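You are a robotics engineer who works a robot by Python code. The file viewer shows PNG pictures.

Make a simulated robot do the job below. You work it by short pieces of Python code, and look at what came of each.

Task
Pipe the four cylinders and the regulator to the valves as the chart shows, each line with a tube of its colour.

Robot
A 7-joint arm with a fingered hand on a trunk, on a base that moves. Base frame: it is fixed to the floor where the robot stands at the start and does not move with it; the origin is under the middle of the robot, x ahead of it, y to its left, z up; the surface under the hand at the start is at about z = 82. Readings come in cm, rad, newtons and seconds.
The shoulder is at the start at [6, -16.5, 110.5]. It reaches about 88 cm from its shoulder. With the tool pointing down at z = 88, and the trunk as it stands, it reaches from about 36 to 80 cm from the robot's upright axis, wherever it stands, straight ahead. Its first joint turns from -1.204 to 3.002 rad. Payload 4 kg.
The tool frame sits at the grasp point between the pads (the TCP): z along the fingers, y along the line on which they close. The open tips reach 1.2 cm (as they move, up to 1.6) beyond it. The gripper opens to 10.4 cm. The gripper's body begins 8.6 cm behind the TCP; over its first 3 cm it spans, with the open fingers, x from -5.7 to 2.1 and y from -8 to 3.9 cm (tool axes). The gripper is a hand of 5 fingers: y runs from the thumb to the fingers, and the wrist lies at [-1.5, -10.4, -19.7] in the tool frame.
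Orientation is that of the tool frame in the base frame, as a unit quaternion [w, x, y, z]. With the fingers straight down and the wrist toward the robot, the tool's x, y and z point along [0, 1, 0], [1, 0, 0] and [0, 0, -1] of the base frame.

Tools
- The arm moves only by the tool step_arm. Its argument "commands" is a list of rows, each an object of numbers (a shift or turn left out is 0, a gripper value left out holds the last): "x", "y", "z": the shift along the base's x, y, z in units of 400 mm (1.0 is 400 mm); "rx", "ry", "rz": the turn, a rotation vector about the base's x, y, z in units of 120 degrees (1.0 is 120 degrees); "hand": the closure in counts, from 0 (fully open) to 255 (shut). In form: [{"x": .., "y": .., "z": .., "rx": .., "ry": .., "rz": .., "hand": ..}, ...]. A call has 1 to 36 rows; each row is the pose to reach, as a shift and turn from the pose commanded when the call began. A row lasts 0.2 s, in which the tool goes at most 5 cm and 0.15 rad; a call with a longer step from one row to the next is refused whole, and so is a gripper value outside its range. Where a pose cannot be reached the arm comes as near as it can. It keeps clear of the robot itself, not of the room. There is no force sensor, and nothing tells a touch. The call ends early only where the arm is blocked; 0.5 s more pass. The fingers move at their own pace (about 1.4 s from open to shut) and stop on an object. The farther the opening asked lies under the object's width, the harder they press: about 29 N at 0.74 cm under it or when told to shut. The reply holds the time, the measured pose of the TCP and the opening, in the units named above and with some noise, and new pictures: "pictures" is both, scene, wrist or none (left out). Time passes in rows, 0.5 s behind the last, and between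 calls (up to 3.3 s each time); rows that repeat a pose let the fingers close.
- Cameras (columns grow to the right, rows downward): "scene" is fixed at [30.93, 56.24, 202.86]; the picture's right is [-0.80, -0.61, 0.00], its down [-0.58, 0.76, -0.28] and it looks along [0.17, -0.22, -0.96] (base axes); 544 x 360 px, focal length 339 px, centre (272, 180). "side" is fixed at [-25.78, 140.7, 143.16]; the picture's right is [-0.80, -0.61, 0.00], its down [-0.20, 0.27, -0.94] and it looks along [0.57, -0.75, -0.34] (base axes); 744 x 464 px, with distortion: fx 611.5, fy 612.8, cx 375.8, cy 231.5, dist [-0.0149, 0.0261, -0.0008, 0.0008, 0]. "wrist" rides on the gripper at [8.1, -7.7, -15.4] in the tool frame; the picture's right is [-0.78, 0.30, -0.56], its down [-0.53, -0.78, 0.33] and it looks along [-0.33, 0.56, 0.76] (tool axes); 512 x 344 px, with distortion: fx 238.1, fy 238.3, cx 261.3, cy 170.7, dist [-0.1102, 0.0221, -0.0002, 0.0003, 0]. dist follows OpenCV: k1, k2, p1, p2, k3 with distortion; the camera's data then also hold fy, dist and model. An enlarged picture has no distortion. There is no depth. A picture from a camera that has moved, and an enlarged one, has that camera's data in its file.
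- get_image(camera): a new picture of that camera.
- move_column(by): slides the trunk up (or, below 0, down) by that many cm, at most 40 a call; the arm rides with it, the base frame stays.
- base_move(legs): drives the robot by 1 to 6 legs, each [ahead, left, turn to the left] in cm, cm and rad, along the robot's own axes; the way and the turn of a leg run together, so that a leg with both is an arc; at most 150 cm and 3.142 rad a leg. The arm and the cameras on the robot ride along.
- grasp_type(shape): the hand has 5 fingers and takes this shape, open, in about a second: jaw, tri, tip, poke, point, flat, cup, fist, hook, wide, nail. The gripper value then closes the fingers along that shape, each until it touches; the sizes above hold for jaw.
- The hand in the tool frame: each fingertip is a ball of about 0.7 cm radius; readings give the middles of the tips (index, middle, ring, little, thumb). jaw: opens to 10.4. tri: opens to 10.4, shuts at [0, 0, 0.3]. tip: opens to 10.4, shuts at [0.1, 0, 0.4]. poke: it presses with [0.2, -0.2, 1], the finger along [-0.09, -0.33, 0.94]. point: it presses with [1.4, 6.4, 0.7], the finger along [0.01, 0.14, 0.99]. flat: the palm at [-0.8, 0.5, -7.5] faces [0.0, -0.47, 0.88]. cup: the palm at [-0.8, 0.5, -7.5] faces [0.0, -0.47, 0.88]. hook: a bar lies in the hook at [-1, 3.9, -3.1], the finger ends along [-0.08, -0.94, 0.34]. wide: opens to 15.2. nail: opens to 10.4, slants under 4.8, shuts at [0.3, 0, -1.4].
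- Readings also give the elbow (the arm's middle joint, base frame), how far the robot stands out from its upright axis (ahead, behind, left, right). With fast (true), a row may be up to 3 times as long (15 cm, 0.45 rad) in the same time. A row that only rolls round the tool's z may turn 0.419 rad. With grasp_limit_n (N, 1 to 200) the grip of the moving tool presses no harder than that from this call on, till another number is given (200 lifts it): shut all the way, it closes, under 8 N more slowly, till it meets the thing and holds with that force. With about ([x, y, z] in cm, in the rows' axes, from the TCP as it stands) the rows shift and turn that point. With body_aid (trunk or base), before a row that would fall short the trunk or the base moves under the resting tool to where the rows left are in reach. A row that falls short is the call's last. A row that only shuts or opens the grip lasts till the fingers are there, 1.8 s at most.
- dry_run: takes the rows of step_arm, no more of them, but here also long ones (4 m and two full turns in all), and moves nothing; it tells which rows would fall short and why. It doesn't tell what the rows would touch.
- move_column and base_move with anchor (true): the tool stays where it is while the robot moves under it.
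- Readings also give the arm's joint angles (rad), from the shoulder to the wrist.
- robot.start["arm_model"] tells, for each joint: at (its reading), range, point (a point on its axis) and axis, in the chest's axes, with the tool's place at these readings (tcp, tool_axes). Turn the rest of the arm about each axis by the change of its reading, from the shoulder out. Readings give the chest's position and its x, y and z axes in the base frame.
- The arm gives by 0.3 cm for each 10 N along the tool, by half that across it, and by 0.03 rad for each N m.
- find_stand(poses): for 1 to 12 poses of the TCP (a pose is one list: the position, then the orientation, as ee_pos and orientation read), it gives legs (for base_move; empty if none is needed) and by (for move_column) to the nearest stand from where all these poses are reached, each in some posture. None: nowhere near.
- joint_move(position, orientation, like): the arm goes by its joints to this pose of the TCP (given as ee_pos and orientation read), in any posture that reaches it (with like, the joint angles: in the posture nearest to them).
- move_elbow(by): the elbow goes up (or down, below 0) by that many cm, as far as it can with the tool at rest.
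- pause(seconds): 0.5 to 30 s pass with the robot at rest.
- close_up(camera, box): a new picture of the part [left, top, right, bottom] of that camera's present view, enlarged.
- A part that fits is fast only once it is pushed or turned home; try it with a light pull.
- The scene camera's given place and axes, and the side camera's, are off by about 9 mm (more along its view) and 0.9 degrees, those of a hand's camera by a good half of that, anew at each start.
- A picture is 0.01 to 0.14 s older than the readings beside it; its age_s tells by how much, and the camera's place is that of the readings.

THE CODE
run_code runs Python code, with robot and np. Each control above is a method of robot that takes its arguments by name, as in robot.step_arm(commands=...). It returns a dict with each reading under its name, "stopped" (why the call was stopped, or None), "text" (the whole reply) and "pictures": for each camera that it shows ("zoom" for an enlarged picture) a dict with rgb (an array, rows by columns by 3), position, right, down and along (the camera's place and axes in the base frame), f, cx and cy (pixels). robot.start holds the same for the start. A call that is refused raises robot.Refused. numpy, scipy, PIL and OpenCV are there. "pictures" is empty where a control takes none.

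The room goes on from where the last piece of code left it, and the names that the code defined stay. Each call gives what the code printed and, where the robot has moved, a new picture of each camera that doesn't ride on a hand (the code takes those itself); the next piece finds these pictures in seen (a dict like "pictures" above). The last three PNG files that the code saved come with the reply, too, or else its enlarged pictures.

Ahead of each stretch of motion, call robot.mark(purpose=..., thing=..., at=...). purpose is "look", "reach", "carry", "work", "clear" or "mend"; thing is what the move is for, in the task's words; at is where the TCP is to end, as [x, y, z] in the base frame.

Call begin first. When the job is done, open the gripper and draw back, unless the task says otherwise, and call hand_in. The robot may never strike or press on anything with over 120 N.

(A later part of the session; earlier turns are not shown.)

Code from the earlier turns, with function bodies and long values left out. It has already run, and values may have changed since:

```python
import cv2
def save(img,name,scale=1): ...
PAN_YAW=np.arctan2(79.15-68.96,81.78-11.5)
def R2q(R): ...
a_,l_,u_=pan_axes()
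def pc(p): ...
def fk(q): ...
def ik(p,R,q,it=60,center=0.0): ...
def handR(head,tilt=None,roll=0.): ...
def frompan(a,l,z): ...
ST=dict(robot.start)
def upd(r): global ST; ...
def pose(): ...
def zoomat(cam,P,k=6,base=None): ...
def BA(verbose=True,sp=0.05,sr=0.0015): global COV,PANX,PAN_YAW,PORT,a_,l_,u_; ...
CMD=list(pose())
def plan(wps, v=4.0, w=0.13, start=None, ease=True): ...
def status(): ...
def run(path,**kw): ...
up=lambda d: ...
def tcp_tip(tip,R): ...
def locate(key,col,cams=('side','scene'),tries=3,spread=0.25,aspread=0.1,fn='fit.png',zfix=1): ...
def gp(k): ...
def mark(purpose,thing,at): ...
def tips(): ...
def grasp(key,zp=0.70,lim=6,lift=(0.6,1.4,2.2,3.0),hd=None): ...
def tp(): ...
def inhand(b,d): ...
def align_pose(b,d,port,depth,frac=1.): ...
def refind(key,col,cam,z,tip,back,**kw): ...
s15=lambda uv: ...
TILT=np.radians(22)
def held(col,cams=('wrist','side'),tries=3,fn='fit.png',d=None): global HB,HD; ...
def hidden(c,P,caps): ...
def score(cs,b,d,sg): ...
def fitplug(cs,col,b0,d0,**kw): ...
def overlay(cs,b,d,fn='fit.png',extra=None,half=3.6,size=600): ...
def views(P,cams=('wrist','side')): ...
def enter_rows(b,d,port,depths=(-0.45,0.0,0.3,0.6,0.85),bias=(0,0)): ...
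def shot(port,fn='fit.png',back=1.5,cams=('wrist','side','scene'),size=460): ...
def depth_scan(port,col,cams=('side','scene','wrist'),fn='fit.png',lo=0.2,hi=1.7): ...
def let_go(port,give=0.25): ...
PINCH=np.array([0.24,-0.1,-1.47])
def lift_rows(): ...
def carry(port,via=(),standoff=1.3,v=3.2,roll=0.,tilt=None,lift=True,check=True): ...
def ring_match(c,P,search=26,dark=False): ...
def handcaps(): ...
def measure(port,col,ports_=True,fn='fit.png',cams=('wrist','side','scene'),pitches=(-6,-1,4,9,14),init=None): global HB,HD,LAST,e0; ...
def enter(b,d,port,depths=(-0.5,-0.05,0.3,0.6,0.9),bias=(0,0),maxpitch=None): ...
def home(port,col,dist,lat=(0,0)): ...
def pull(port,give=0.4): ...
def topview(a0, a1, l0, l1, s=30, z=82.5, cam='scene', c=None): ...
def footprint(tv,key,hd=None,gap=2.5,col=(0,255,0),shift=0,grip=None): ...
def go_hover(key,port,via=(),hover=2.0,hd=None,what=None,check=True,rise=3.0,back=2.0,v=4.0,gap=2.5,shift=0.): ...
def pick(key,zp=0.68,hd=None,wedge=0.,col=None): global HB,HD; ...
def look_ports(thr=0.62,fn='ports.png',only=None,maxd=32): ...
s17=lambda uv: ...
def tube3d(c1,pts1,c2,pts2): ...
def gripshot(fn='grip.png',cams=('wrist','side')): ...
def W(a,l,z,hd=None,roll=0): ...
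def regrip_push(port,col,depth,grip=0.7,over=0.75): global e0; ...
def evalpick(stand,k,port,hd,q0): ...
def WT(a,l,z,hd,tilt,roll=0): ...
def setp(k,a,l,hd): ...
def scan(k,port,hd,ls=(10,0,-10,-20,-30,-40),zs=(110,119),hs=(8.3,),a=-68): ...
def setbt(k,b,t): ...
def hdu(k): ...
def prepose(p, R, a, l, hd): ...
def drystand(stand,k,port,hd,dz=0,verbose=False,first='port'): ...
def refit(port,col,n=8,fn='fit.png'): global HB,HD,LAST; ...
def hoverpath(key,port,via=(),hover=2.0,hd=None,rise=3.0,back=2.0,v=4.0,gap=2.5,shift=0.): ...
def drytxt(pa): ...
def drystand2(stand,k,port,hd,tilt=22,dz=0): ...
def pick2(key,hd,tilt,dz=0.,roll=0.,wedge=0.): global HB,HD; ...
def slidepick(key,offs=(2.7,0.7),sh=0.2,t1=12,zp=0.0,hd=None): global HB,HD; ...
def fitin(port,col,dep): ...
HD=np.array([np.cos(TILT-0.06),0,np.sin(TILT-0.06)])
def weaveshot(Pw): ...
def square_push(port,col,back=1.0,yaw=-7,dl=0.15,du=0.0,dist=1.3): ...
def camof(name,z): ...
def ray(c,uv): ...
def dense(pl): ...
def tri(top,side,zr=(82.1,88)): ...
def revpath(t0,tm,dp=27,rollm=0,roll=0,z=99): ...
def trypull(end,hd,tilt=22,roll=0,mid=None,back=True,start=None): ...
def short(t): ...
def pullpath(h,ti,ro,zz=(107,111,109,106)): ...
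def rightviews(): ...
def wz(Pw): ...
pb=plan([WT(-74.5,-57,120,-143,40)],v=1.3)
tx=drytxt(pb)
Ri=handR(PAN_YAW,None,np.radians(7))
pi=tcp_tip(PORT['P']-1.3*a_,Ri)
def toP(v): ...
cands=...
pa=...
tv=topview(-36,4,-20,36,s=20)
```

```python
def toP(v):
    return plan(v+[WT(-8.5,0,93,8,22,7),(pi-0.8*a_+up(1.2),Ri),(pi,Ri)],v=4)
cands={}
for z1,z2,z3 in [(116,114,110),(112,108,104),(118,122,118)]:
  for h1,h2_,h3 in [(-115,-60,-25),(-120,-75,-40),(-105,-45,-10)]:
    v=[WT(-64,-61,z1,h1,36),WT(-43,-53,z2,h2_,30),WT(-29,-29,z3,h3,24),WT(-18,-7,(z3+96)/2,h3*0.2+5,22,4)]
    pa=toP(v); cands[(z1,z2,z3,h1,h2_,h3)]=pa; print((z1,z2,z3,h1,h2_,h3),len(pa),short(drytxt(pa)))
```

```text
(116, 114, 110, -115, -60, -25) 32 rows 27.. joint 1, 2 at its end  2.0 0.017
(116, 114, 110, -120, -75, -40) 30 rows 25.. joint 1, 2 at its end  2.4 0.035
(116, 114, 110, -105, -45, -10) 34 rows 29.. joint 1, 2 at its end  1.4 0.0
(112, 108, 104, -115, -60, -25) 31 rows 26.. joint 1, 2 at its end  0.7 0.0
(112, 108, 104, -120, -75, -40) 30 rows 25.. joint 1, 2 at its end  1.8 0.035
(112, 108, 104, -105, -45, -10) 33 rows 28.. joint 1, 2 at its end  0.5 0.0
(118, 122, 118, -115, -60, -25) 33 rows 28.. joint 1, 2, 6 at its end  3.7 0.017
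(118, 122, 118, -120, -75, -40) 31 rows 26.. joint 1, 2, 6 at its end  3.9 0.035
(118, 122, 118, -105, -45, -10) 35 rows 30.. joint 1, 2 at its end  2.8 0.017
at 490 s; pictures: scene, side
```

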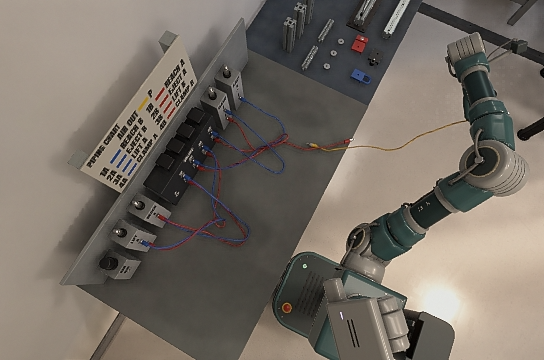

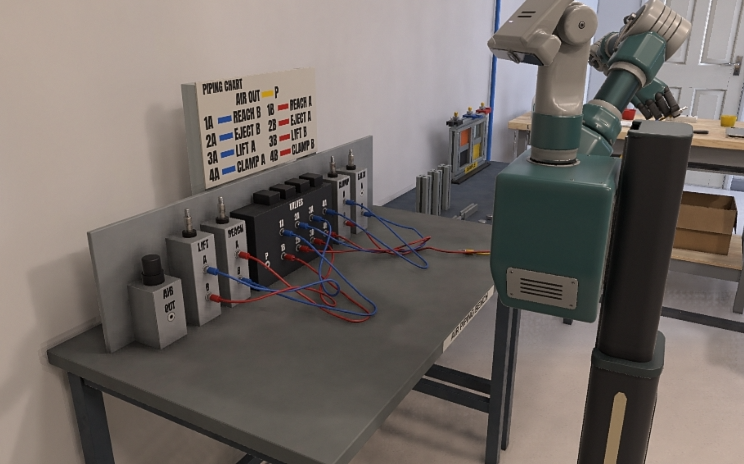

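```python
print(pc(ST['elbow']) if 'elbow' in ST else ST.keys())
cands={}
for nm,v in {
 'r1':[WT(-70,-61,108,-130,35),WT(-61,-63,109,-105,35),WT(-42,-64,111,-55,35),WT(-27,-50,110,-20,28),WT(-20,-22,106,0,24,3)],
 'r2':[WT(-68,-62,110,-125,35),WT(-42,-62,108,-55,33),WT(-26,-42,108,-15,26),WT(-18,-15,103,3,23,4)],
 'r3':[WT(-68,-62,110,-125,35),WT(-45,-60,102,-60,33),WT(-28,-40,104,-15,26),WT(-18,-15,102,3,23,4)],
 'r4':[WT(-68,-62,112,-125,40),WT(-45,-60,112,-50,48),WT(-28,-40,112,-5,42),WT(-18,-15,104,5,28,4)],
 'r5':[WT(-68,-62,112,-125,38,10),WT(-45,-60,110,-50,38,20),WT(-28,-40,110,-5,32,20),WT(-18,-15,104,5,25,12)],
 'r6':[WT(-68,-62,112,-120,40),WT(-45,-58,110,-35,40,0),WT(-28,-40,110,15,32,0),WT(-18,-15,104,15,25,4)],
 'r7':[WT(-68,-62,110,-125,35),WT(-42,-64,108,-55,35),WT(-20,-58,106,-15,28),WT(-16,-35,106,0,24),WT(-15,-12,102,5,23,4)]}.items():
    pa=toP(v); cands[nm]=pa; print(nm,len(pa),short(drytxt(pa)))
```

```text
[-70.99 -30.7  138.27]
r1 37 rows 17.. joint 1, 2 at its end  3.2 0.017
r2 35 rows 31.. joint 1, 2 at its end  3.0 0.017
r3 34 rows 30.. joint 1, 2 at its end  2.7 0.017
r4 36 rows 32.. joint 1, 2 at its end  2.8 0.017
r5 36 rows 32.. joint 1, 2 at its end  1.7 0.017
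r6 37 rows 17.. joint 1, 2 at its end  1.8 0.017
r7 38 rows 17.. joint 1, 2 at its end  2.6 0.017
at 490 s; pictures: scene, side
```

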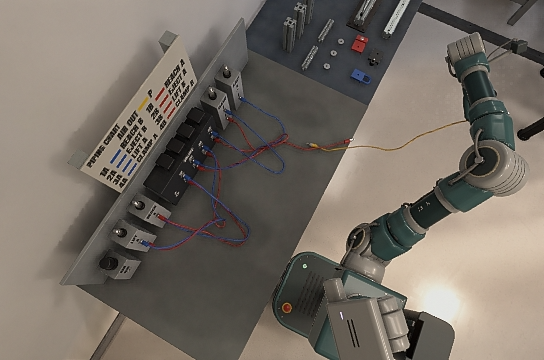

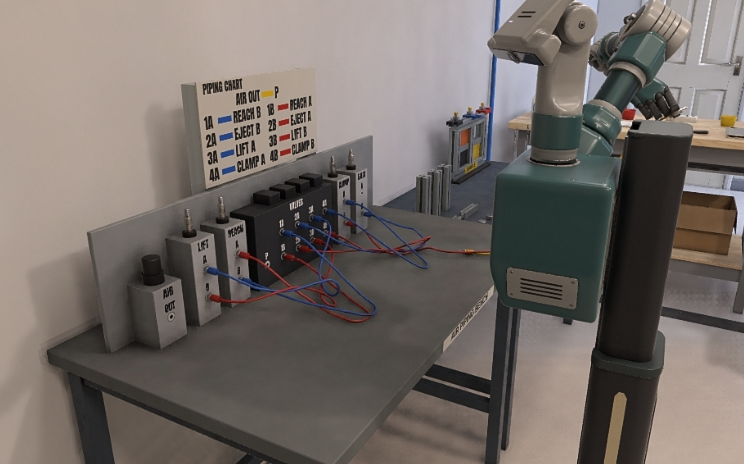

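```python
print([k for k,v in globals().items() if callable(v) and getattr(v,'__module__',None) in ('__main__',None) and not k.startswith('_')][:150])
print(ST.keys())
```

```text
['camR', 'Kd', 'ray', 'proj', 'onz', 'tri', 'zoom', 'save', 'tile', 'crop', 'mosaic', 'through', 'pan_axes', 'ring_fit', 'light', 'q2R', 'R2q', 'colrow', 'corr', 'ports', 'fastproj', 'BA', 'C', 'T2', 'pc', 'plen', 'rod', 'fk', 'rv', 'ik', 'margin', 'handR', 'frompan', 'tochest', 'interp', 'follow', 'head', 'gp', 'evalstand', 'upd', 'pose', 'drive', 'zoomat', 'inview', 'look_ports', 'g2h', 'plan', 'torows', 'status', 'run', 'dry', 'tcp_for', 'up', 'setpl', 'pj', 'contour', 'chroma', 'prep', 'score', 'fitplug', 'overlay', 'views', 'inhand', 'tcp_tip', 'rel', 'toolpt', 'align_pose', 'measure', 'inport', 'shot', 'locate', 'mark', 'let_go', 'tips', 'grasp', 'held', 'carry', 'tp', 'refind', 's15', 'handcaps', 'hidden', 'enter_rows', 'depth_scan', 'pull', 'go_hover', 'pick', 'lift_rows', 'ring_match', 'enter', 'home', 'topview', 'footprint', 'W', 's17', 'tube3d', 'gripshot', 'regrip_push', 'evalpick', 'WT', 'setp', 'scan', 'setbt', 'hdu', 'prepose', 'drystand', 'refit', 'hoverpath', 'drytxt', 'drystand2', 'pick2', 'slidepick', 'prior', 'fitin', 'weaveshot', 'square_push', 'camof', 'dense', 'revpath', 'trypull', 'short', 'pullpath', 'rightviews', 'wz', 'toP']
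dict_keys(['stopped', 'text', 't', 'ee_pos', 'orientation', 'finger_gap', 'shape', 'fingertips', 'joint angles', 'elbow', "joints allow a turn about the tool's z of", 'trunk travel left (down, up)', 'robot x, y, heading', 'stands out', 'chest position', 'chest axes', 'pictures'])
at 490 s; pictures: none, as the robot has not moved
```

```python
Cp=np.array(ST['chest position']); Ca=np.array(ST['chest axes']).T; qn=np.array(ST['joint angles']); Y1b=frompan(-34.5,-41.2,82.7)
def toC(p,R): return Ca.T@(p-Cp),Ca.T@R
def fkb(q): p,R,pts,_=fk(q); return Cp+Ca@p,Ca@R,Cp+pts@Ca.T
print(fkb(qn)[0]-pose()[0])
def simj(qa,qb,n=9):
    for s in np.linspace(0,1,n):
        p,R,pts=fkb(qa+(qb-qa)*s); m=p+R@PINCH
        print('  ',pc(m).round(0),'d %.0f'%np.linalg.norm(m-Y1b),'hd %.0f tilt %.0f'%(np.degrees(np.arctan2(R[1,0],R[0,0])),np.degrees(np.arcsin(R[2,0]))),'elbow',pc(pts[3]).round(0))
for tgt in [(-26,-14,108,0,24,4),(-32,-32,114,-20,28),(-18,-4,102,5,22,5)]:
    p,R=WT(*tgt); qb,e=ik(*toC(p,R),[1.9,0.8,-2.15,1.7,-2.0,1.55,-0.4],center=0.1); print(tgt,qb.round(2),round(e,2)); simj(qn,qb)
```

```text
[-0.31  0.23  0.12]
(-26, -14, 108, 0, 24, 4) [ 2.43  0.86 -2.1   2.3  -1.48  1.91  0.  ] 0.0
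   [-75. -57. 120.] d 57 hd -143 tilt 40 elbow [-71. -31. 138.]
   [-72. -56. 105.] d 46 hd -128 tilt 23 elbow [-74. -36. 131.]
   [-63. -52.  94.] d 33 hd -114 tilt 7 elbow [-73. -40. 123.]
   [-53. -46.  88.] d 20 hd -98 tilt -6 elbow [-69. -43. 117.]
   [-42. -39.  87.] d 9 hd -77 tilt -13 elbow [-62. -44. 113.]
   [-34. -31.  90.] d 13 hd -56 tilt -11 elbow [-55. -43. 113.]
   [-29. -24.  95.] d 22 hd -36 tilt -2 elbow [-48. -41. 117.]
   [-26. -18. 102.] d 31 hd -19 tilt 11 elbow [-44. -38. 123.]
   [-26. -14. 108.] d 38 hd -2 tilt 24 elbow [-44. -34. 130.]
(-32, -32, 114, -20, 28) [ 2.92  1.3  -2.39  2.29 -1.67  2.01 -0.27] 16.65
   [-75. -57. 120.] d 57 hd -143 tilt 40 elbow [-71. -31. 138.]
   [-74. -56. 106.] d 48 hd -131 tilt 23 elbow [-76. -35. 131.]
   [-68. -53.  95.] d 37 hd -118 tilt 6 elbow [-77. -39. 123.]
   [-58. -48.  89.] d 25 hd -102 tilt -8 elbow [-74. -41. 116.]
   [-47. -43.  87.] d 14 hd -82 tilt -14 elbow [-69. -43. 111.]
   [-38. -38.  91.] d 9 hd -61 tilt -11 elbow [-64. -44. 110.]
   [-31. -33.  97.] d 17 hd -43 tilt -0 elbow [-58. -44. 112.]
   [-28. -30. 105.] d 26 hd -29 tilt 16 elbow [-55. -43. 117.]
   [-27. -27. 114.] d 35 hd -17 tilt 32 elbow [-56. -42. 123.]
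(-18, -4, 102, 5, 22, 5) [ 2.18  0.51 -2.09  2.01 -1.55  1.73  0.01] 0.0
   [-75. -57. 120.] d 57 hd -143 tilt 40 elbow [-71. -31. 138.]
   [-71. -57. 104.] d 45 hd -128 tilt 25 elbow [-73. -37. 130.]
   [-62. -54.  92.] d 31 hd -113 tilt 9 elbow [-70. -42. 122.]
   [-50. -47.  84.] d 17 hd -97 tilt -3 elbow [-64. -44. 116.]
   [-38. -38.  82.] d 5 hd -77 tilt -10 elbow [-56. -44. 112.]
   [-29. -29.  85.] d 14 hd -55 tilt -10 elbow [-48. -41. 112.]
   [-22. -19.  90.] d 26 hd -35 tilt -2 elbow [-40. -37. 116.]
   [-19. -11.  96.] d 37 hd -16 tilt 9 elbow [-36. -31. 122.]
   [-18.  -4. 102.] d 45 hd 3 tilt 22 elbow [-35. -24. 130.]
at 490 s; pictures: none, as the robot has not moved
```

```python
def swivel(q,p,R,sgn,n=60):
    q=np.array(q); out=[]; prev=None
    for i in range(n):
        pp,RR,pts,axs=fk(q); J=np.vstack([np.cross(axs,pp-pts).T/30,axs.T]); N=np.linalg.svd(J)[2][-1]
        if prev is None: N=N*np.sign((fk(q+1e-3*N)[2][3]-pts[3])[2])*sgn
        elif N@prev<0: N=-N
        prev=N; q2,e=ik(p,R,q+0.06*N,it=10)
        if e>0.2 or np.linalg.norm(q2-q)<0.01: break
        q=q2; out.append(q.copy())
    return out
for tgt in [(-74.5,-57,120,-143,40),(-66,-60,108,-120,35),(-60,-58,106,-105,33)]:
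    p,R=toC(*WT(*tgt)); q,e=ik(p,R,qn,center=0.05); print(tgt,q.round(2),round(e,2))
    for q2 in swivel(q,p,R,-1)[::6]: print('   ',q2.round(2),pc(fkb(q2)[2][3]).round(0))
for nm,v in {
 'l1':[WT(-70,-60,104,-130,30),WT(-60,-58,96,-105,20),WT(-44,-52,94,-65,12),WT(-30,-32,98,-25,15),WT(-18,-8,101,3,22,4)],
 'l2':[WT(-70,-60,104,-130,30,-10),WT(-60,-58,98,-105,22,-15),WT(-44,-52,97,-65,18,-15),WT(-30,-32,100,-25,18,-8),WT(-18,-8,101,3,22,4)],
 'l3':[WT(-68,-56,106,-130,25),WT(-56,-50,100,-105,12),WT(-42,-42,98,-70,5),WT(-30,-26,101,-30,12),WT(-18,-7,101,3,22,4)]}.items():
    pa=toP(v); cands[nm]=pa; print(nm,len(pa),short(drytxt(pa)))
```

```text
(-74.5, -57, 120, -143, 40) [ 0.11  2.57 -1.5   1.37 -0.92  1.76 -0.03] 3.45
(-66, -60, 108, -120, 35) [ 0.25  2.46 -1.28  1.59 -1.18  1.59  0.1 ] 0.0
    [ 0.29  2.45 -1.27  1.59 -1.21  1.62  0.11] [-66. -34. 137.]
    [ 0.52  2.39 -1.23  1.59 -1.38  1.81  0.16] [-71. -35. 134.]
    [ 0.77  2.33 -1.22  1.59 -1.56  2.    0.18] [-74. -37. 129.]
(-60, -58, 106, -105, 33) [ 0.31  2.45 -1.13  1.77 -1.32  1.58  0.13] 0.0
    [ 0.35  2.43 -1.13  1.77 -1.35  1.62  0.13] [-67. -34. 136.]
    [ 0.59  2.35 -1.12  1.77 -1.5   1.82  0.16] [-72. -36. 132.]
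    [ 0.83  2.27 -1.14  1.77 -1.64  2.01  0.16] [-74. -38. 128.]
l1 34 rows 29.. joint 1, 2 at its end  0.8 0.0
l2 33 rows 28.. joint 1, 2 at its end  0.5 0.0
l3 31 rows 26.. joint 1, 2 at its end  0.9 0.0
at 490 s; pictures: scene, side
```

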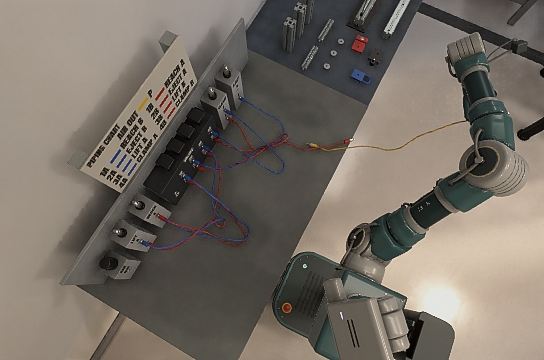

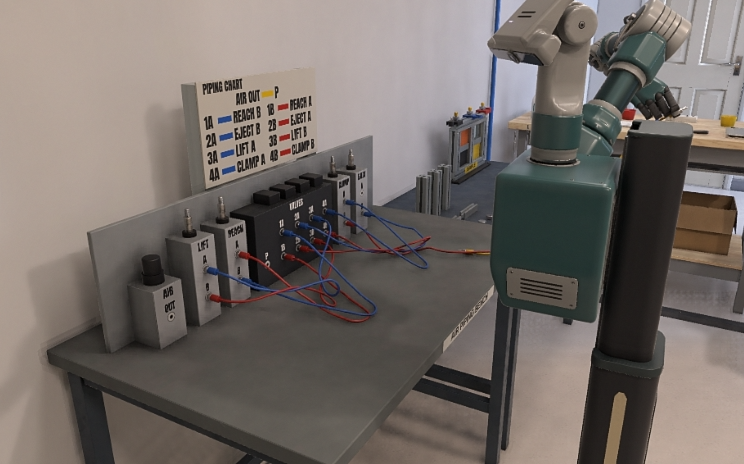

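```python
def followq(path,q):
    for p,R,_ in path: q,e=ik(*toC(p,R),q,it=20,center=0.05)
    return q,e
for tgt in [(-44,-60,108,-58,33),(-38,-58,108,-48,32),(-32,-56,108,-36,30),(-36,-52,106,-40,30)]:
    pa=plan([WT(-66,-61,111,-120,35),WT(*tgt)]); q,e=followq(pa,qn); print(tgt,q.round(2),round(e,2),'d %.0f'%np.linalg.norm(frompan(*tgt[:3])-Y1b))
    for q2 in swivel(q,*toC(*WT(*tgt)),-1,n=90)[::8]: print('   ',q2.round(2),pc(fkb(q2)[2][3]).round(0))
```

```text
(-44, -60, 108, -58, 33) [ 0.38  2.36 -0.85  1.86 -1.72  1.45 -0.26] 0.0 d 33
    [ 0.41  2.33 -0.85  1.86 -1.74  1.48 -0.27] [-67. -36. 134.]
    [ 0.72  2.17 -0.88  1.86 -1.93  1.74 -0.34] [-70. -40. 127.]
    [ 1.06  2.04 -1.    1.86 -2.12  1.94 -0.44] [-71. -42. 121.]
(-38, -58, 108, -48, 32) [ 0.31  2.3  -0.71  1.86 -1.75  1.44 -0.33] 0.0 d 31
    [ 0.34  2.27 -0.7   1.86 -1.78  1.48 -0.34] [-65. -37. 133.]
    [ 0.64  2.08 -0.74  1.86 -1.96  1.73 -0.42] [-67. -41. 126.]
    [ 0.97  1.94 -0.88  1.86 -2.13  1.92 -0.52] [-68. -43. 120.]
(-32, -56, 108, -36, 30) [ 0.23  2.24 -0.56  1.83 -1.78  1.4  -0.46] 0.0 d 29
    [ 0.26  2.21 -0.55  1.83 -1.8   1.44 -0.47] [-63. -38. 132.]
    [ 0.52  2.   -0.57  1.83 -2.    1.69 -0.56] [-64. -42. 125.]
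    [ 0.86  1.85 -0.73  1.83 -2.16  1.87 -0.66] [-64. -43. 119.]
    [ 1.22  1.77 -0.99  1.83 -2.27  1.96 -0.73] [-64. -44. 116.]
(-36, -52, 106, -40, 30) [ 0.32  2.28 -0.64  2.03 -1.78  1.47 -0.28] 0.0 d 26
    [ 0.35  2.26 -0.64  2.03 -1.8   1.5  -0.29] [-65. -37. 133.]
    [ 0.64  2.05 -0.71  2.03 -1.96  1.76 -0.37] [-67. -41. 126.]
    [ 0.98  1.92 -0.89  2.03 -2.1   1.94 -0.46] [-67. -43. 120.]
at 490 s; pictures: none, as the robot has not moved
```

```python
for B,Cc in [((-36,-54,128,-40,45),(-20,-10,108,0,26,4)),((-30,-45,130,-20,45),(-20,-8,106,0,26,4)),((-26,-35,126,-10,40),(-18,-4,102,5,22,5)),((-22,-20,116,0,30),(-16,-3,101,5,22,5)),((-20,-12,108,0,26),(-14,-2,100,5,22,5))]:
    pa=plan([WT(-64,-60,122,-112,40),WT(-46,-56,127,-60,45),WT(*B)]); qa,e=followq(pa,qn)
    qb,e2=ik(*toC(*WT(*Cc)),[1.9,0.8,-2.15,1.7,-2.0,1.55,-0.4],center=0.1); print(B,qa.round(2),round(e,2),qb.round(2),round(e2,2),short(drytxt(pa))); simj(qa,qb,7)
```

```text
(-36, -54, 128, -40, 45) [ 0.48  2.39 -0.34  1.8  -1.79  1.67 -0.58] 0.0 [ 2.35  0.67 -2.11  2.1  -1.52  1.83 -0.01] 0.0 ok
   [-36. -54. 128.] d 47 hd -40 tilt 45 elbow [-69. -34. 135.]
   [-36. -54. 113.] d 33 hd -54 tilt 29 elbow [-70. -41. 126.]
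   [-29. -46. 102.] d 21 hd -50 tilt 15 elbow [-65. -44. 117.]
   [-22. -33.  99.] d 22 hd -39 tilt 8 elbow [-56. -44. 113.]
   [-19. -21. 100.] d 31 hd -24 tilt 9 elbow [-47. -41. 115.]
   [-19. -12. 104.] d 39 hd -12 tilt 16 elbow [-40. -35. 122.]
   [-20. -10. 108.] d 43 hd -2 tilt 26 elbow [-40. -28. 132.]
(-30, -45, 130, -20, 45) [ 0.46  2.35 -0.1   1.9  -1.73  1.64 -0.69] 0.0 [ 2.31  0.6  -2.12  2.09 -1.51  1.8   0.07] 0.0 ok
   [-30. -45. 130.] d 48 hd -20 tilt 45 elbow [-68. -35. 135.]
   [-30. -47. 117.] d 35 hd -40 tilt 33 elbow [-68. -41. 125.]
   [-26. -40. 106.] d 25 hd -41 tilt 18 elbow [-63. -44. 117.]
   [-20. -28. 102.] d 27 hd -32 tilt 10 elbow [-54. -43. 113.]
   [-19. -16. 101.] d 35 hd -20 tilt 9 elbow [-45. -40. 115.]
   [-19.  -9. 103.] d 41 hd -9 tilt 15 elbow [-39. -34. 122.]
   [-20.  -8. 106.] d 43 hd -2 tilt 26 elbow [-38. -26. 132.]
(-26, -35, 126, -10, 40) [ 0.27  2.35  0.13  2.03 -1.62  1.65 -0.59] 0.0 [ 2.18  0.51 -2.09  2.01 -1.55  1.73  0.01] 0.0 ok
   [-26. -35. 126.] d 45 hd -10 tilt 40 elbow [-64. -34. 137.]
   [-28. -41. 116.] d 33 hd -34 tilt 30 elbow [-66. -41. 127.]
   [-25. -36. 105.] d 25 hd -38 tilt 16 elbow [-62. -44. 117.]
   [-21. -25. 100.] d 28 hd -29 tilt 6 elbow [-53. -43. 112.]
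   [-19. -12.  99.] d 37 hd -17 tilt 5 elbow [-43. -39. 113.]
   [-19.  -5.  99.] d 43 hd -5 tilt 10 elbow [-36. -32. 120.]
   [-18.  -4. 102.] d 45 hd 3 tilt 22 elbow [-35. -24. 130.]
(-22, -20, 116, 0, 30) [-0.23  2.43  0.56  2.15 -1.48  1.66 -0.31] 0.0 [ 2.13  0.47 -2.09  1.93 -1.58  1.72 -0.01] 0.0 ok
   [-22. -20. 116.] d 41 hd -0 tilt 30 elbow [-52. -31. 138.]
   [-26. -33. 113.] d 33 hd -31 tilt 27 elbow [-60. -39. 131.]
   [-27. -34. 104.] d 24 hd -43 tilt 12 elbow [-61. -43. 119.]
   [-23. -25.  97.] d 25 hd -37 tilt -0 elbow [-54. -43. 111.]
   [-20. -12.  95.] d 35 hd -22 tilt -2 elbow [-43. -39. 110.]
   [-18.  -3.  97.] d 43 hd -8 tilt 6 elbow [-35. -31. 117.]
   [-16.  -3. 101.] d 46 hd 3 tilt 22 elbow [-34. -22. 129.]
(-20, -12, 108, 0, 26) [-0.62  2.56  0.79  2.11 -1.47  1.7  -0.06] 0.0 [ 2.09  0.43 -2.09  1.84 -1.6   1.71 -0.04] 0.0 ok
   [-20. -12. 108.] d 41 hd -0 tilt 26 elbow [-42. -26. 136.]
   [-23. -30. 111.] d 32 hd -35 tilt 28 elbow [-54. -37. 133.]
   [-27. -37. 103.] d 22 hd -53 tilt 13 elbow [-60. -43. 122.]
   [-24. -29.  94.] d 19 hd -49 tilt -3 elbow [-55. -44. 111.]
   [-20. -15.  91.] d 32 hd -32 tilt -7 elbow [-44. -39. 108.]
   [-17.  -4.  94.] d 43 hd -13 tilt 3 elbow [-34. -31. 115.]
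   [-14.  -2. 100.] d 48 hd 3 tilt 22 elbow [-33. -21. 128.]
at 490 s; pictures: scene, side
```

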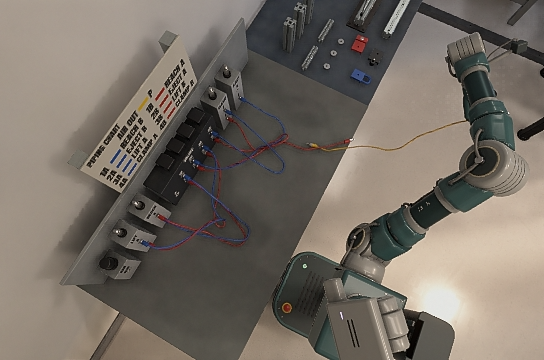

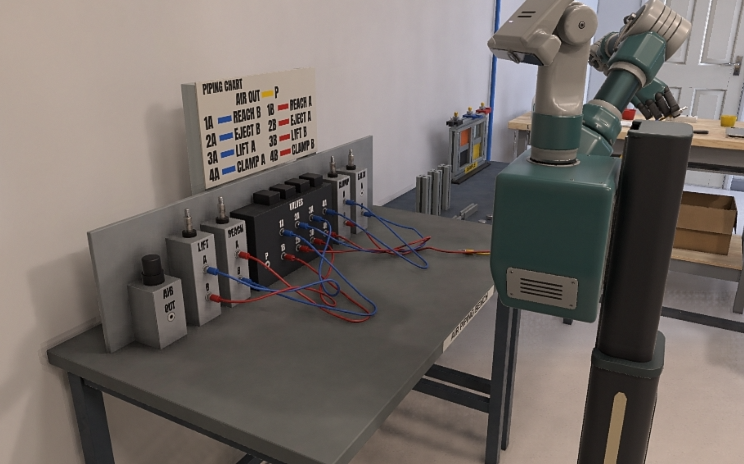

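```python
pa=plan([WT(-64,-59,123,-112,41),WT(-46,-55,129,-60,45),WT(-30,-45,132,-20,46)]); tx=drytxt(pa); print(len(pa),short(tx))
if tx=='ok':
    mark('carry','yellow tube to port P',pi+2.7*a_); run(pa); tips()
    Cp=np.array(ST['chest position']); Ca=np.array(ST['chest axes']).T; qa=np.array(ST['joint angles'])
    pC,RC=WT(-16,-2,101,5,23,6); qb,e2=ik(*toC(pC,RC),[1.95,0.6,-2.15,1.8,-1.7,1.6,-0.1],center=0.1); print(qb.round(2),e2); simj(qa,qb,9)
    tv=topview(-52,4,-66,-10,s=18); save(tv[0],'top.png',1.0)
```

```text
18 rows 1.. joint 2, 6 at its end  1.4 0.07
at 490 s; pictures: scene, side
```

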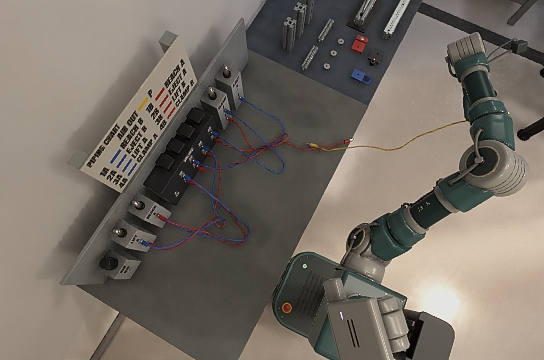

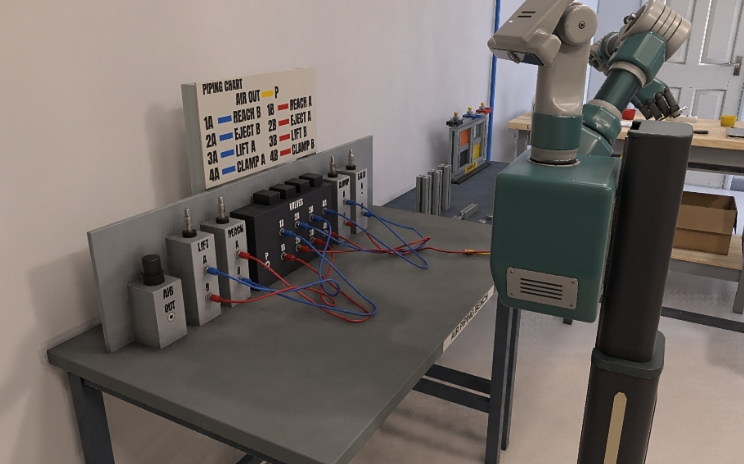

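```python
for v in ([WT(-64,-60,121,-112,40),WT(-46,-56,127,-60,45),WT(-30,-45,132,-20,46)],[WT(-64,-61,119,-112,40),WT(-46,-56,126,-60,45),WT(-30,-45,132,-20,46)]):
    pa=plan(v); tx=drytxt(pa); print(len(pa),short(tx))
    if tx=='ok': break
if tx=='ok':
    mark('carry','yellow tube to port P',pi+2.7*a_); run(pa); tips()
    Cp=np.array(ST['chest position']); Ca=np.array(ST['chest axes']).T; qa=np.array(ST['joint angles'])
    pC,RC=WT(-16,-2,101,5,23,6); qb,e2=ik(*toC(pC,RC),[1.95,0.6,-2.15,1.8,-1.7,1.6,-0.1],center=0.1); print(qb.round(2),e2); simj(qa,qb,9)
    tv=topview(-52,4,-66,-10,s=18); save(tv[0],'top.png',1.0)
```

```text
18 ok
t 494.0 tcp(pan) [-29.38 -45.37 131.09] err [-0.13  0.12  0.28] [ 0.15 -0.03  0.18] gap 0.72 idx [ 0.36  1.04 -1.2 ] th [ 0.31 -1.27 -1.58] q [ 0.46  2.35 -0.04  1.87 -1.73  1.67 -0.72] chest z 113.23
tips [-30.41 -46.   132.18] [-29.59 -43.82 132.41] dist 2.34
[ 2.13  0.45 -2.08  1.93 -1.57  1.7   0.02] 0.00014751155143884605
   [-30. -45. 132.] d 50 hd -20 tilt 46 elbow [-68. -35. 135.]
   [-30. -48. 121.] d 40 hd -38 tilt 37 elbow [-68. -40. 128.]
   [-27. -46. 111.] d 30 hd -43 tilt 25 elbow [-65. -43. 120.]
   [-22. -38. 104.] d 25 hd -39 tilt 15 elbow [-59. -44. 115.]
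   [-18. -28. 100.] d 28 hd -31 tilt 8 elbow [-52. -43. 112.]
   [-15. -17.  99.] d 35 hd -22 tilt 7 elbow [-44. -40. 113.]
   [-15.  -8.  99.] d 41 hd -12 tilt 9 elbow [-38. -35. 116.]
   [-16.  -3.  99.] d 45 hd -4 tilt 14 elbow [-34. -29. 122.]
   [-16.  -2. 101.] d 47 hd 2 tilt 23 elbow [-33. -22. 129.]
at 494 s; pictures: scene, side, top.png
```

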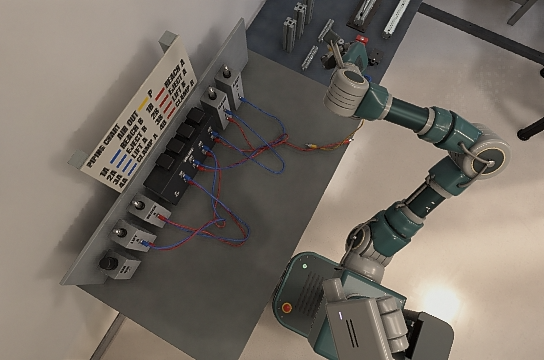

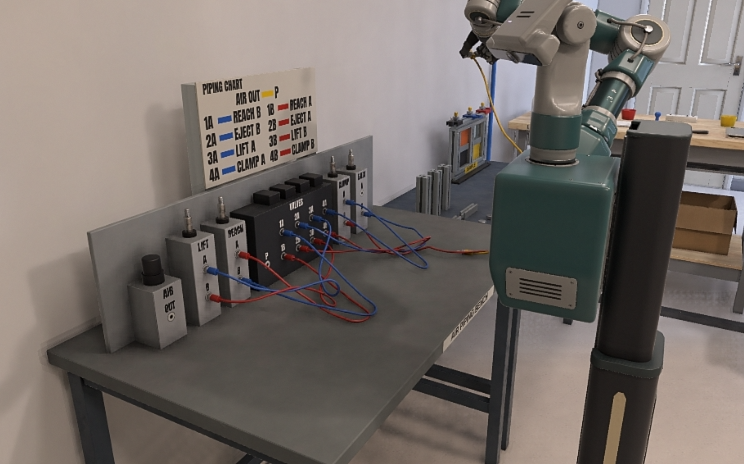

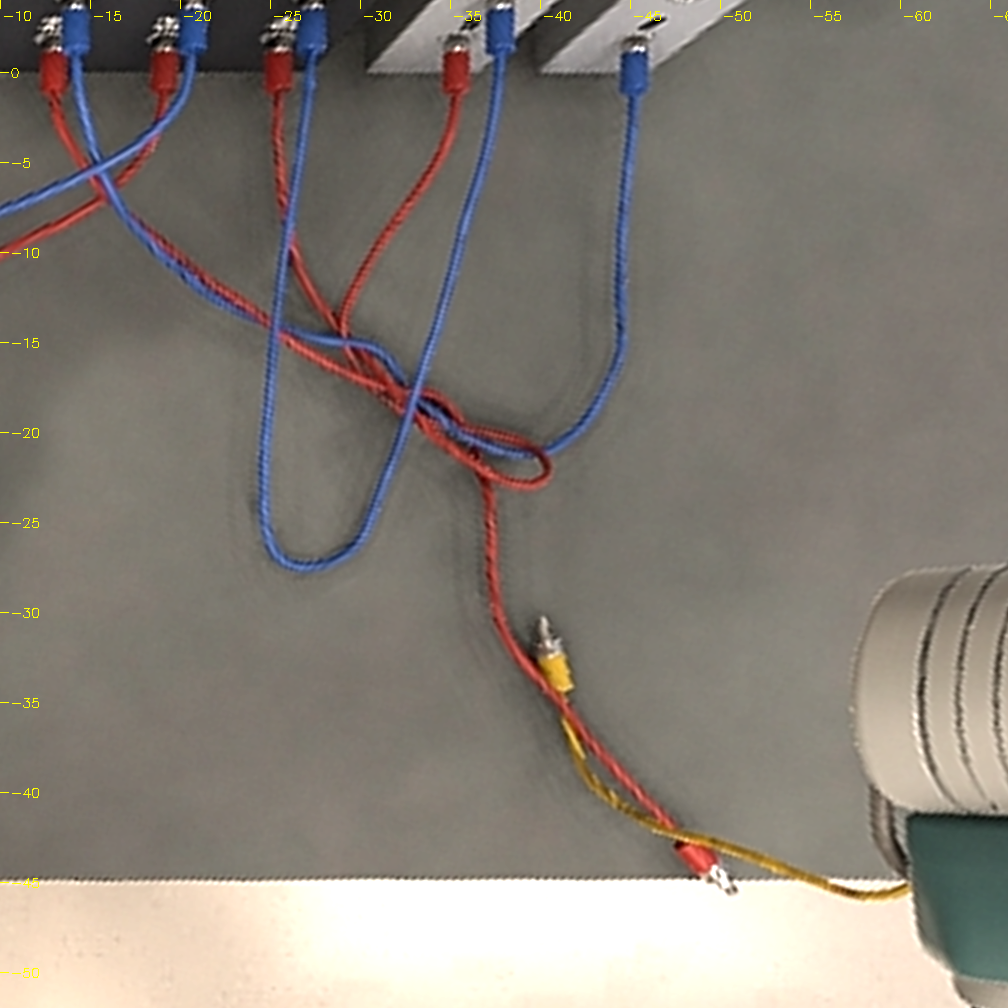

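```python
try:
    r=upd(robot.joint_move(position=[float(x) for x in pC],orientation=R2q(RC),like=[float(x) for x in qb])); print(r.get('stopped'),r['text'][:400]); CMD[:]=pose(); status(); tips()
except robot.Refused as e: print('refused',e)
tv=topview(-52,4,-66,10,s=17); save(tv[0],'top.png',1.0); gripshot()
```

```text
refused it found no way there; nothing moved
at 495 s; pictures: scene, side, top.png, grip.png
```

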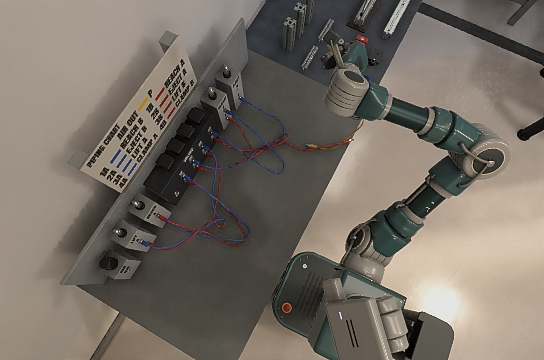

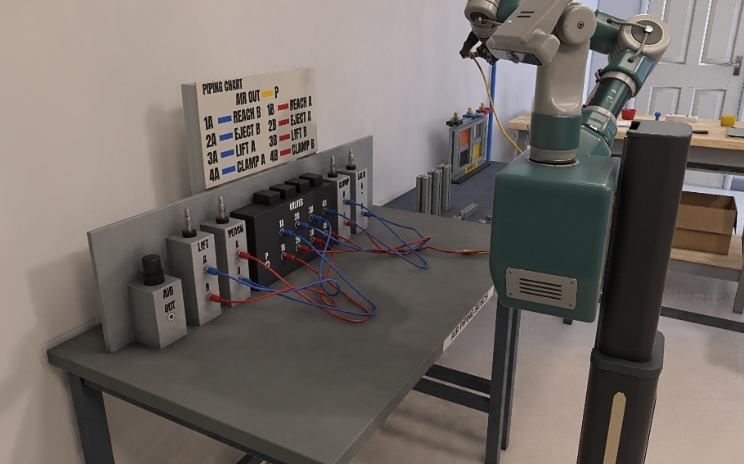

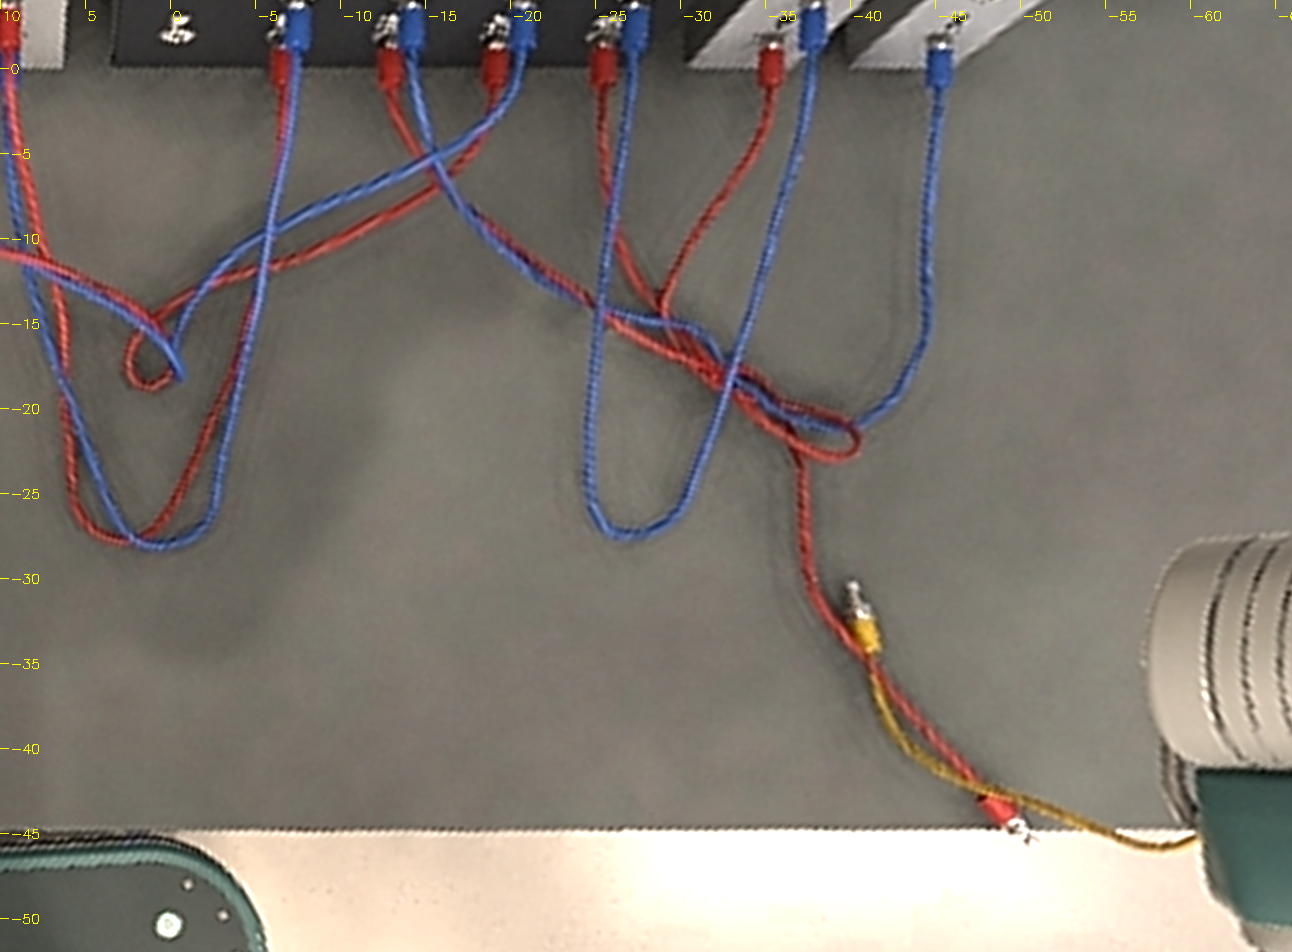

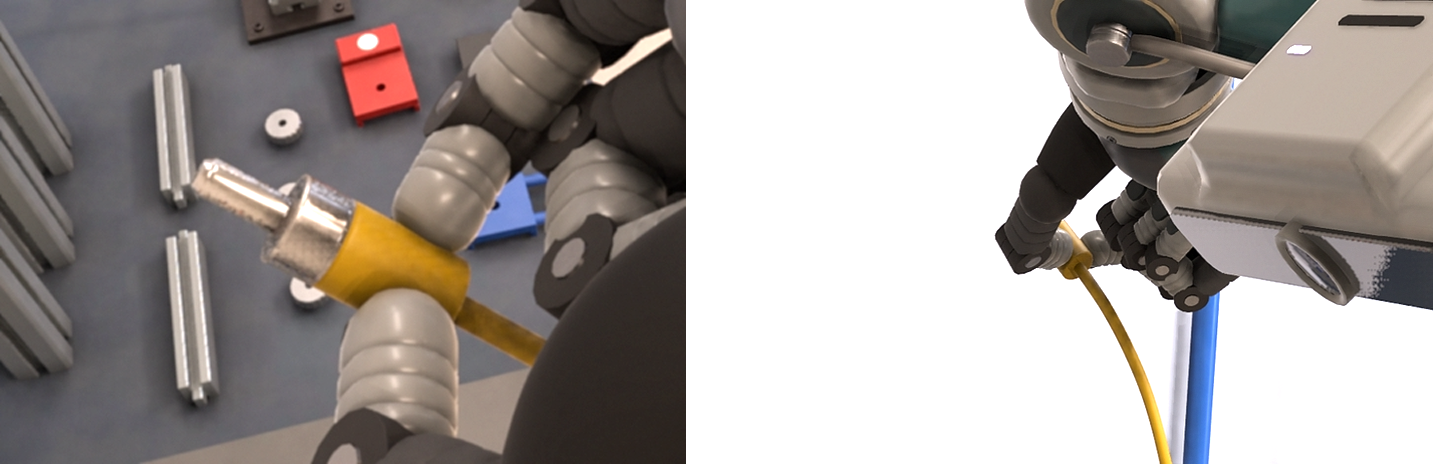

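```python
qa=np.array(ST['joint angles']); done=False
for s in (0.75,0.62):
    qs=qa+(qb-qa)*s; pS,RS,_=fkb(qs); print(s,qs.round(2),pc(pS+RS@PINCH).round(1))
    try:
        r=upd(robot.joint_move(position=[float(x) for x in pS],orientation=R2q(RS),like=[float(x) for x in qs])); print(r.get('stopped')); CMD[:]=pose(); status(); tips(); done=True; break
    except robot.Refused as e: print('refused',e)
tv=topview(-52,4,-66,10,s=17); save(tv[0],'top.png',1.0); gripshot()
```

```text
0.75 [ 1.72  0.92 -1.57  1.91 -1.61  1.69 -0.17] [-15.2  -8.5  98.7]
None
t 498.9 tcp(pan) [-14.9   -7.88  97.37] err [0. 0. 0.] [0. 0. 0.] gap 0.61 idx [ 0.41  0.93 -1.39] th [ 0.56 -1.24 -1.55] q [ 1.54  0.92 -1.35  1.93 -1.69  1.81 -0.17] chest z 113.28
tips [-15.16  -9.42  98.08] [-14.59  -7.79  99.41] dist 2.18
at 499 s; pictures: scene, side, top.png, grip.png
```

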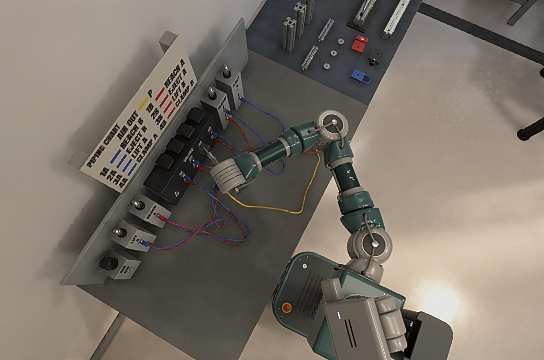

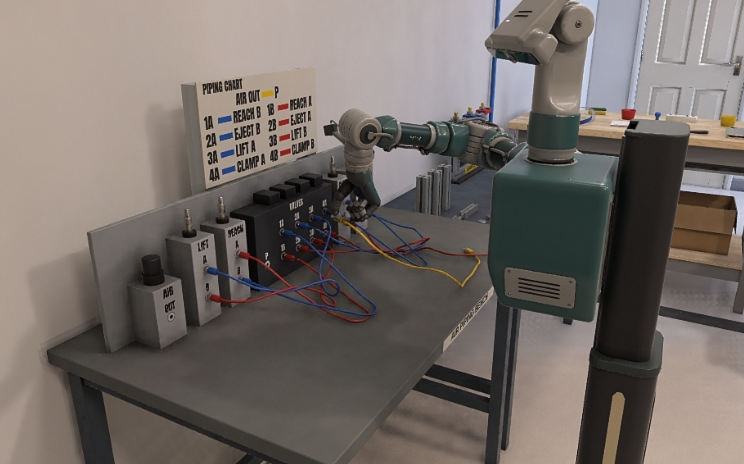

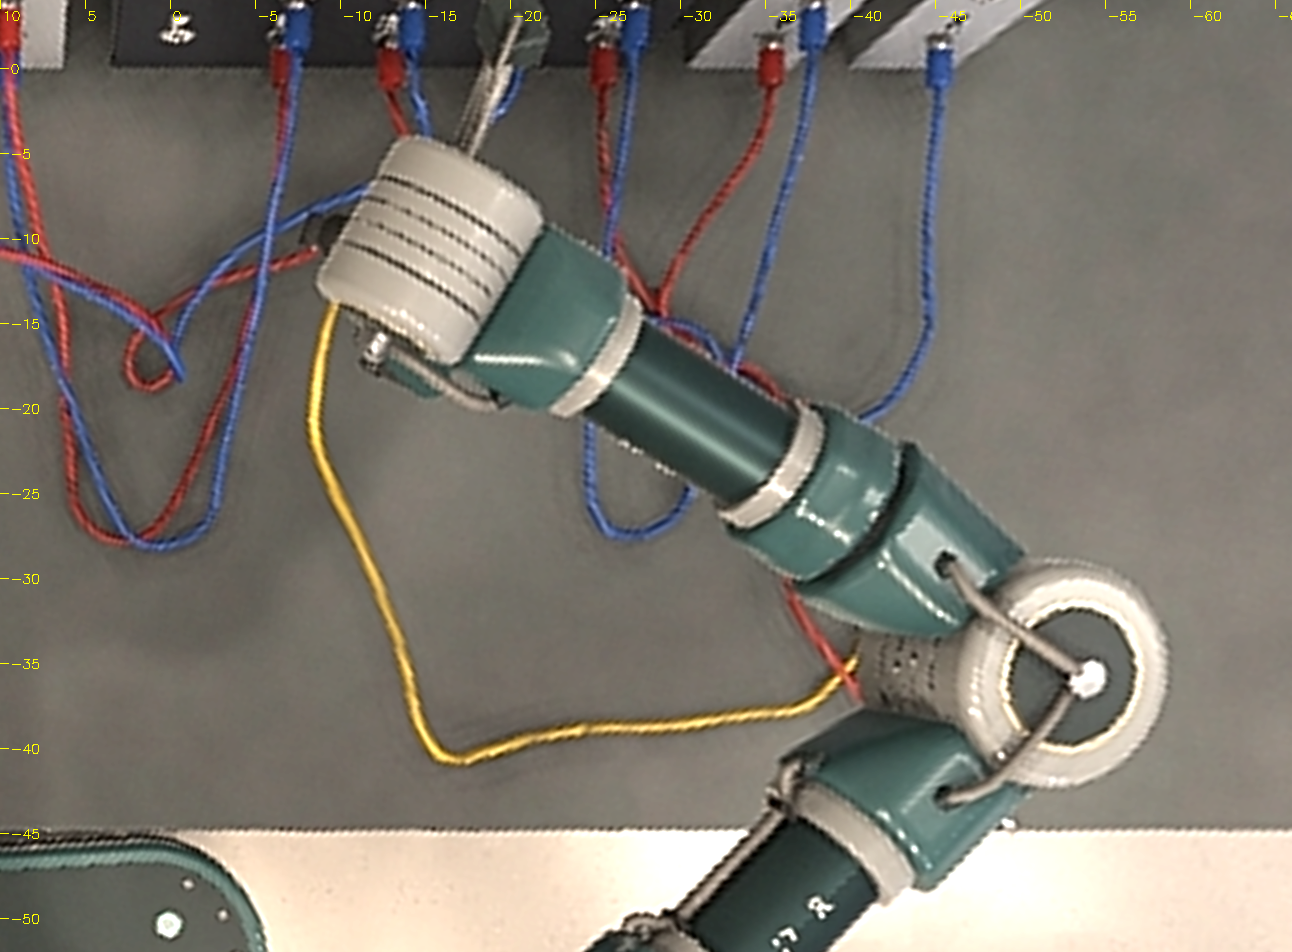

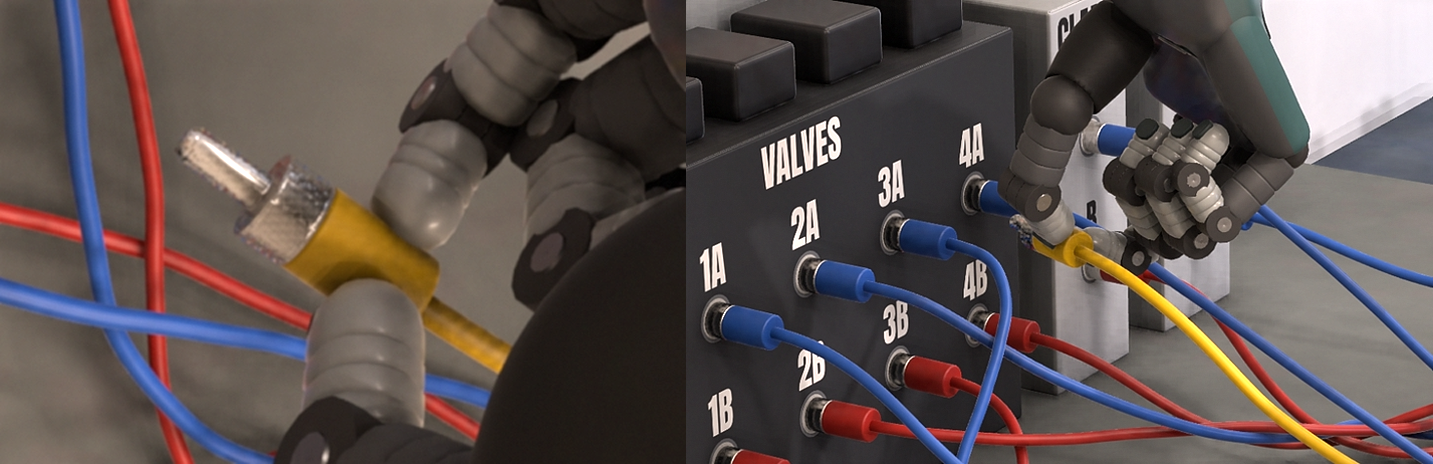

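```python
b,d=measure('P','Y',ports_=False,cams=('wrist','side'),pitches=(4,12,20,28))
print('pitch vs nominal',np.degrees(TILT-np.arctan2(HD[2],HD[0])),'yaw',np.degrees(np.arcsin(HD[1])))
```

```text
Traceback (most recent call last):
  File "code64", line 54, in measure
    b,d,s_,cs=fitplug(vs,col,b,d,tries=2,spread=0.12,aspread=0.04,prior=prior); res.append((s_,b,d))
              ~~~~~~~^^^^^^^^^^^^^^^^^^^^^^^^^^^^^^^^^^^^^^^^^^^^^^^^^^^^^^^^^
  File "code57", line 33, in fitplug
    c=dict(c); c['_R']=camR(c); P=contour(c,b0,d0/np.linalg.norm(d0),True)[3]; c['_vis']=~hidden(c,P,caps); out.append(c)
                                  ~~~~~~~^^^^^^^^^^^^^^^^^^^^^^^^^^^^^^^^^
  File "code38", line 24, in contour
    line(RS,0.1,LS-.05,12,0); line(RS+.01,LS+.08,LC-.08,5,1); line(RN,LC+.3,LT-.15,10,1)
    ~~~~^^^^^^^^^^^^^^^^^^^^
  File "code38", line 20, in line
    P.append(b+d*s+nn*r);T.append(np.tile(d,(n,1)));K.append(np.full(n,k))
             ~~~~~^~~~~
ValueError: operands could not be broadcast together with shapes (12,3) (3,3)
at 499 s; pictures: 2297_zoom.png, 2299_zoom.png
```

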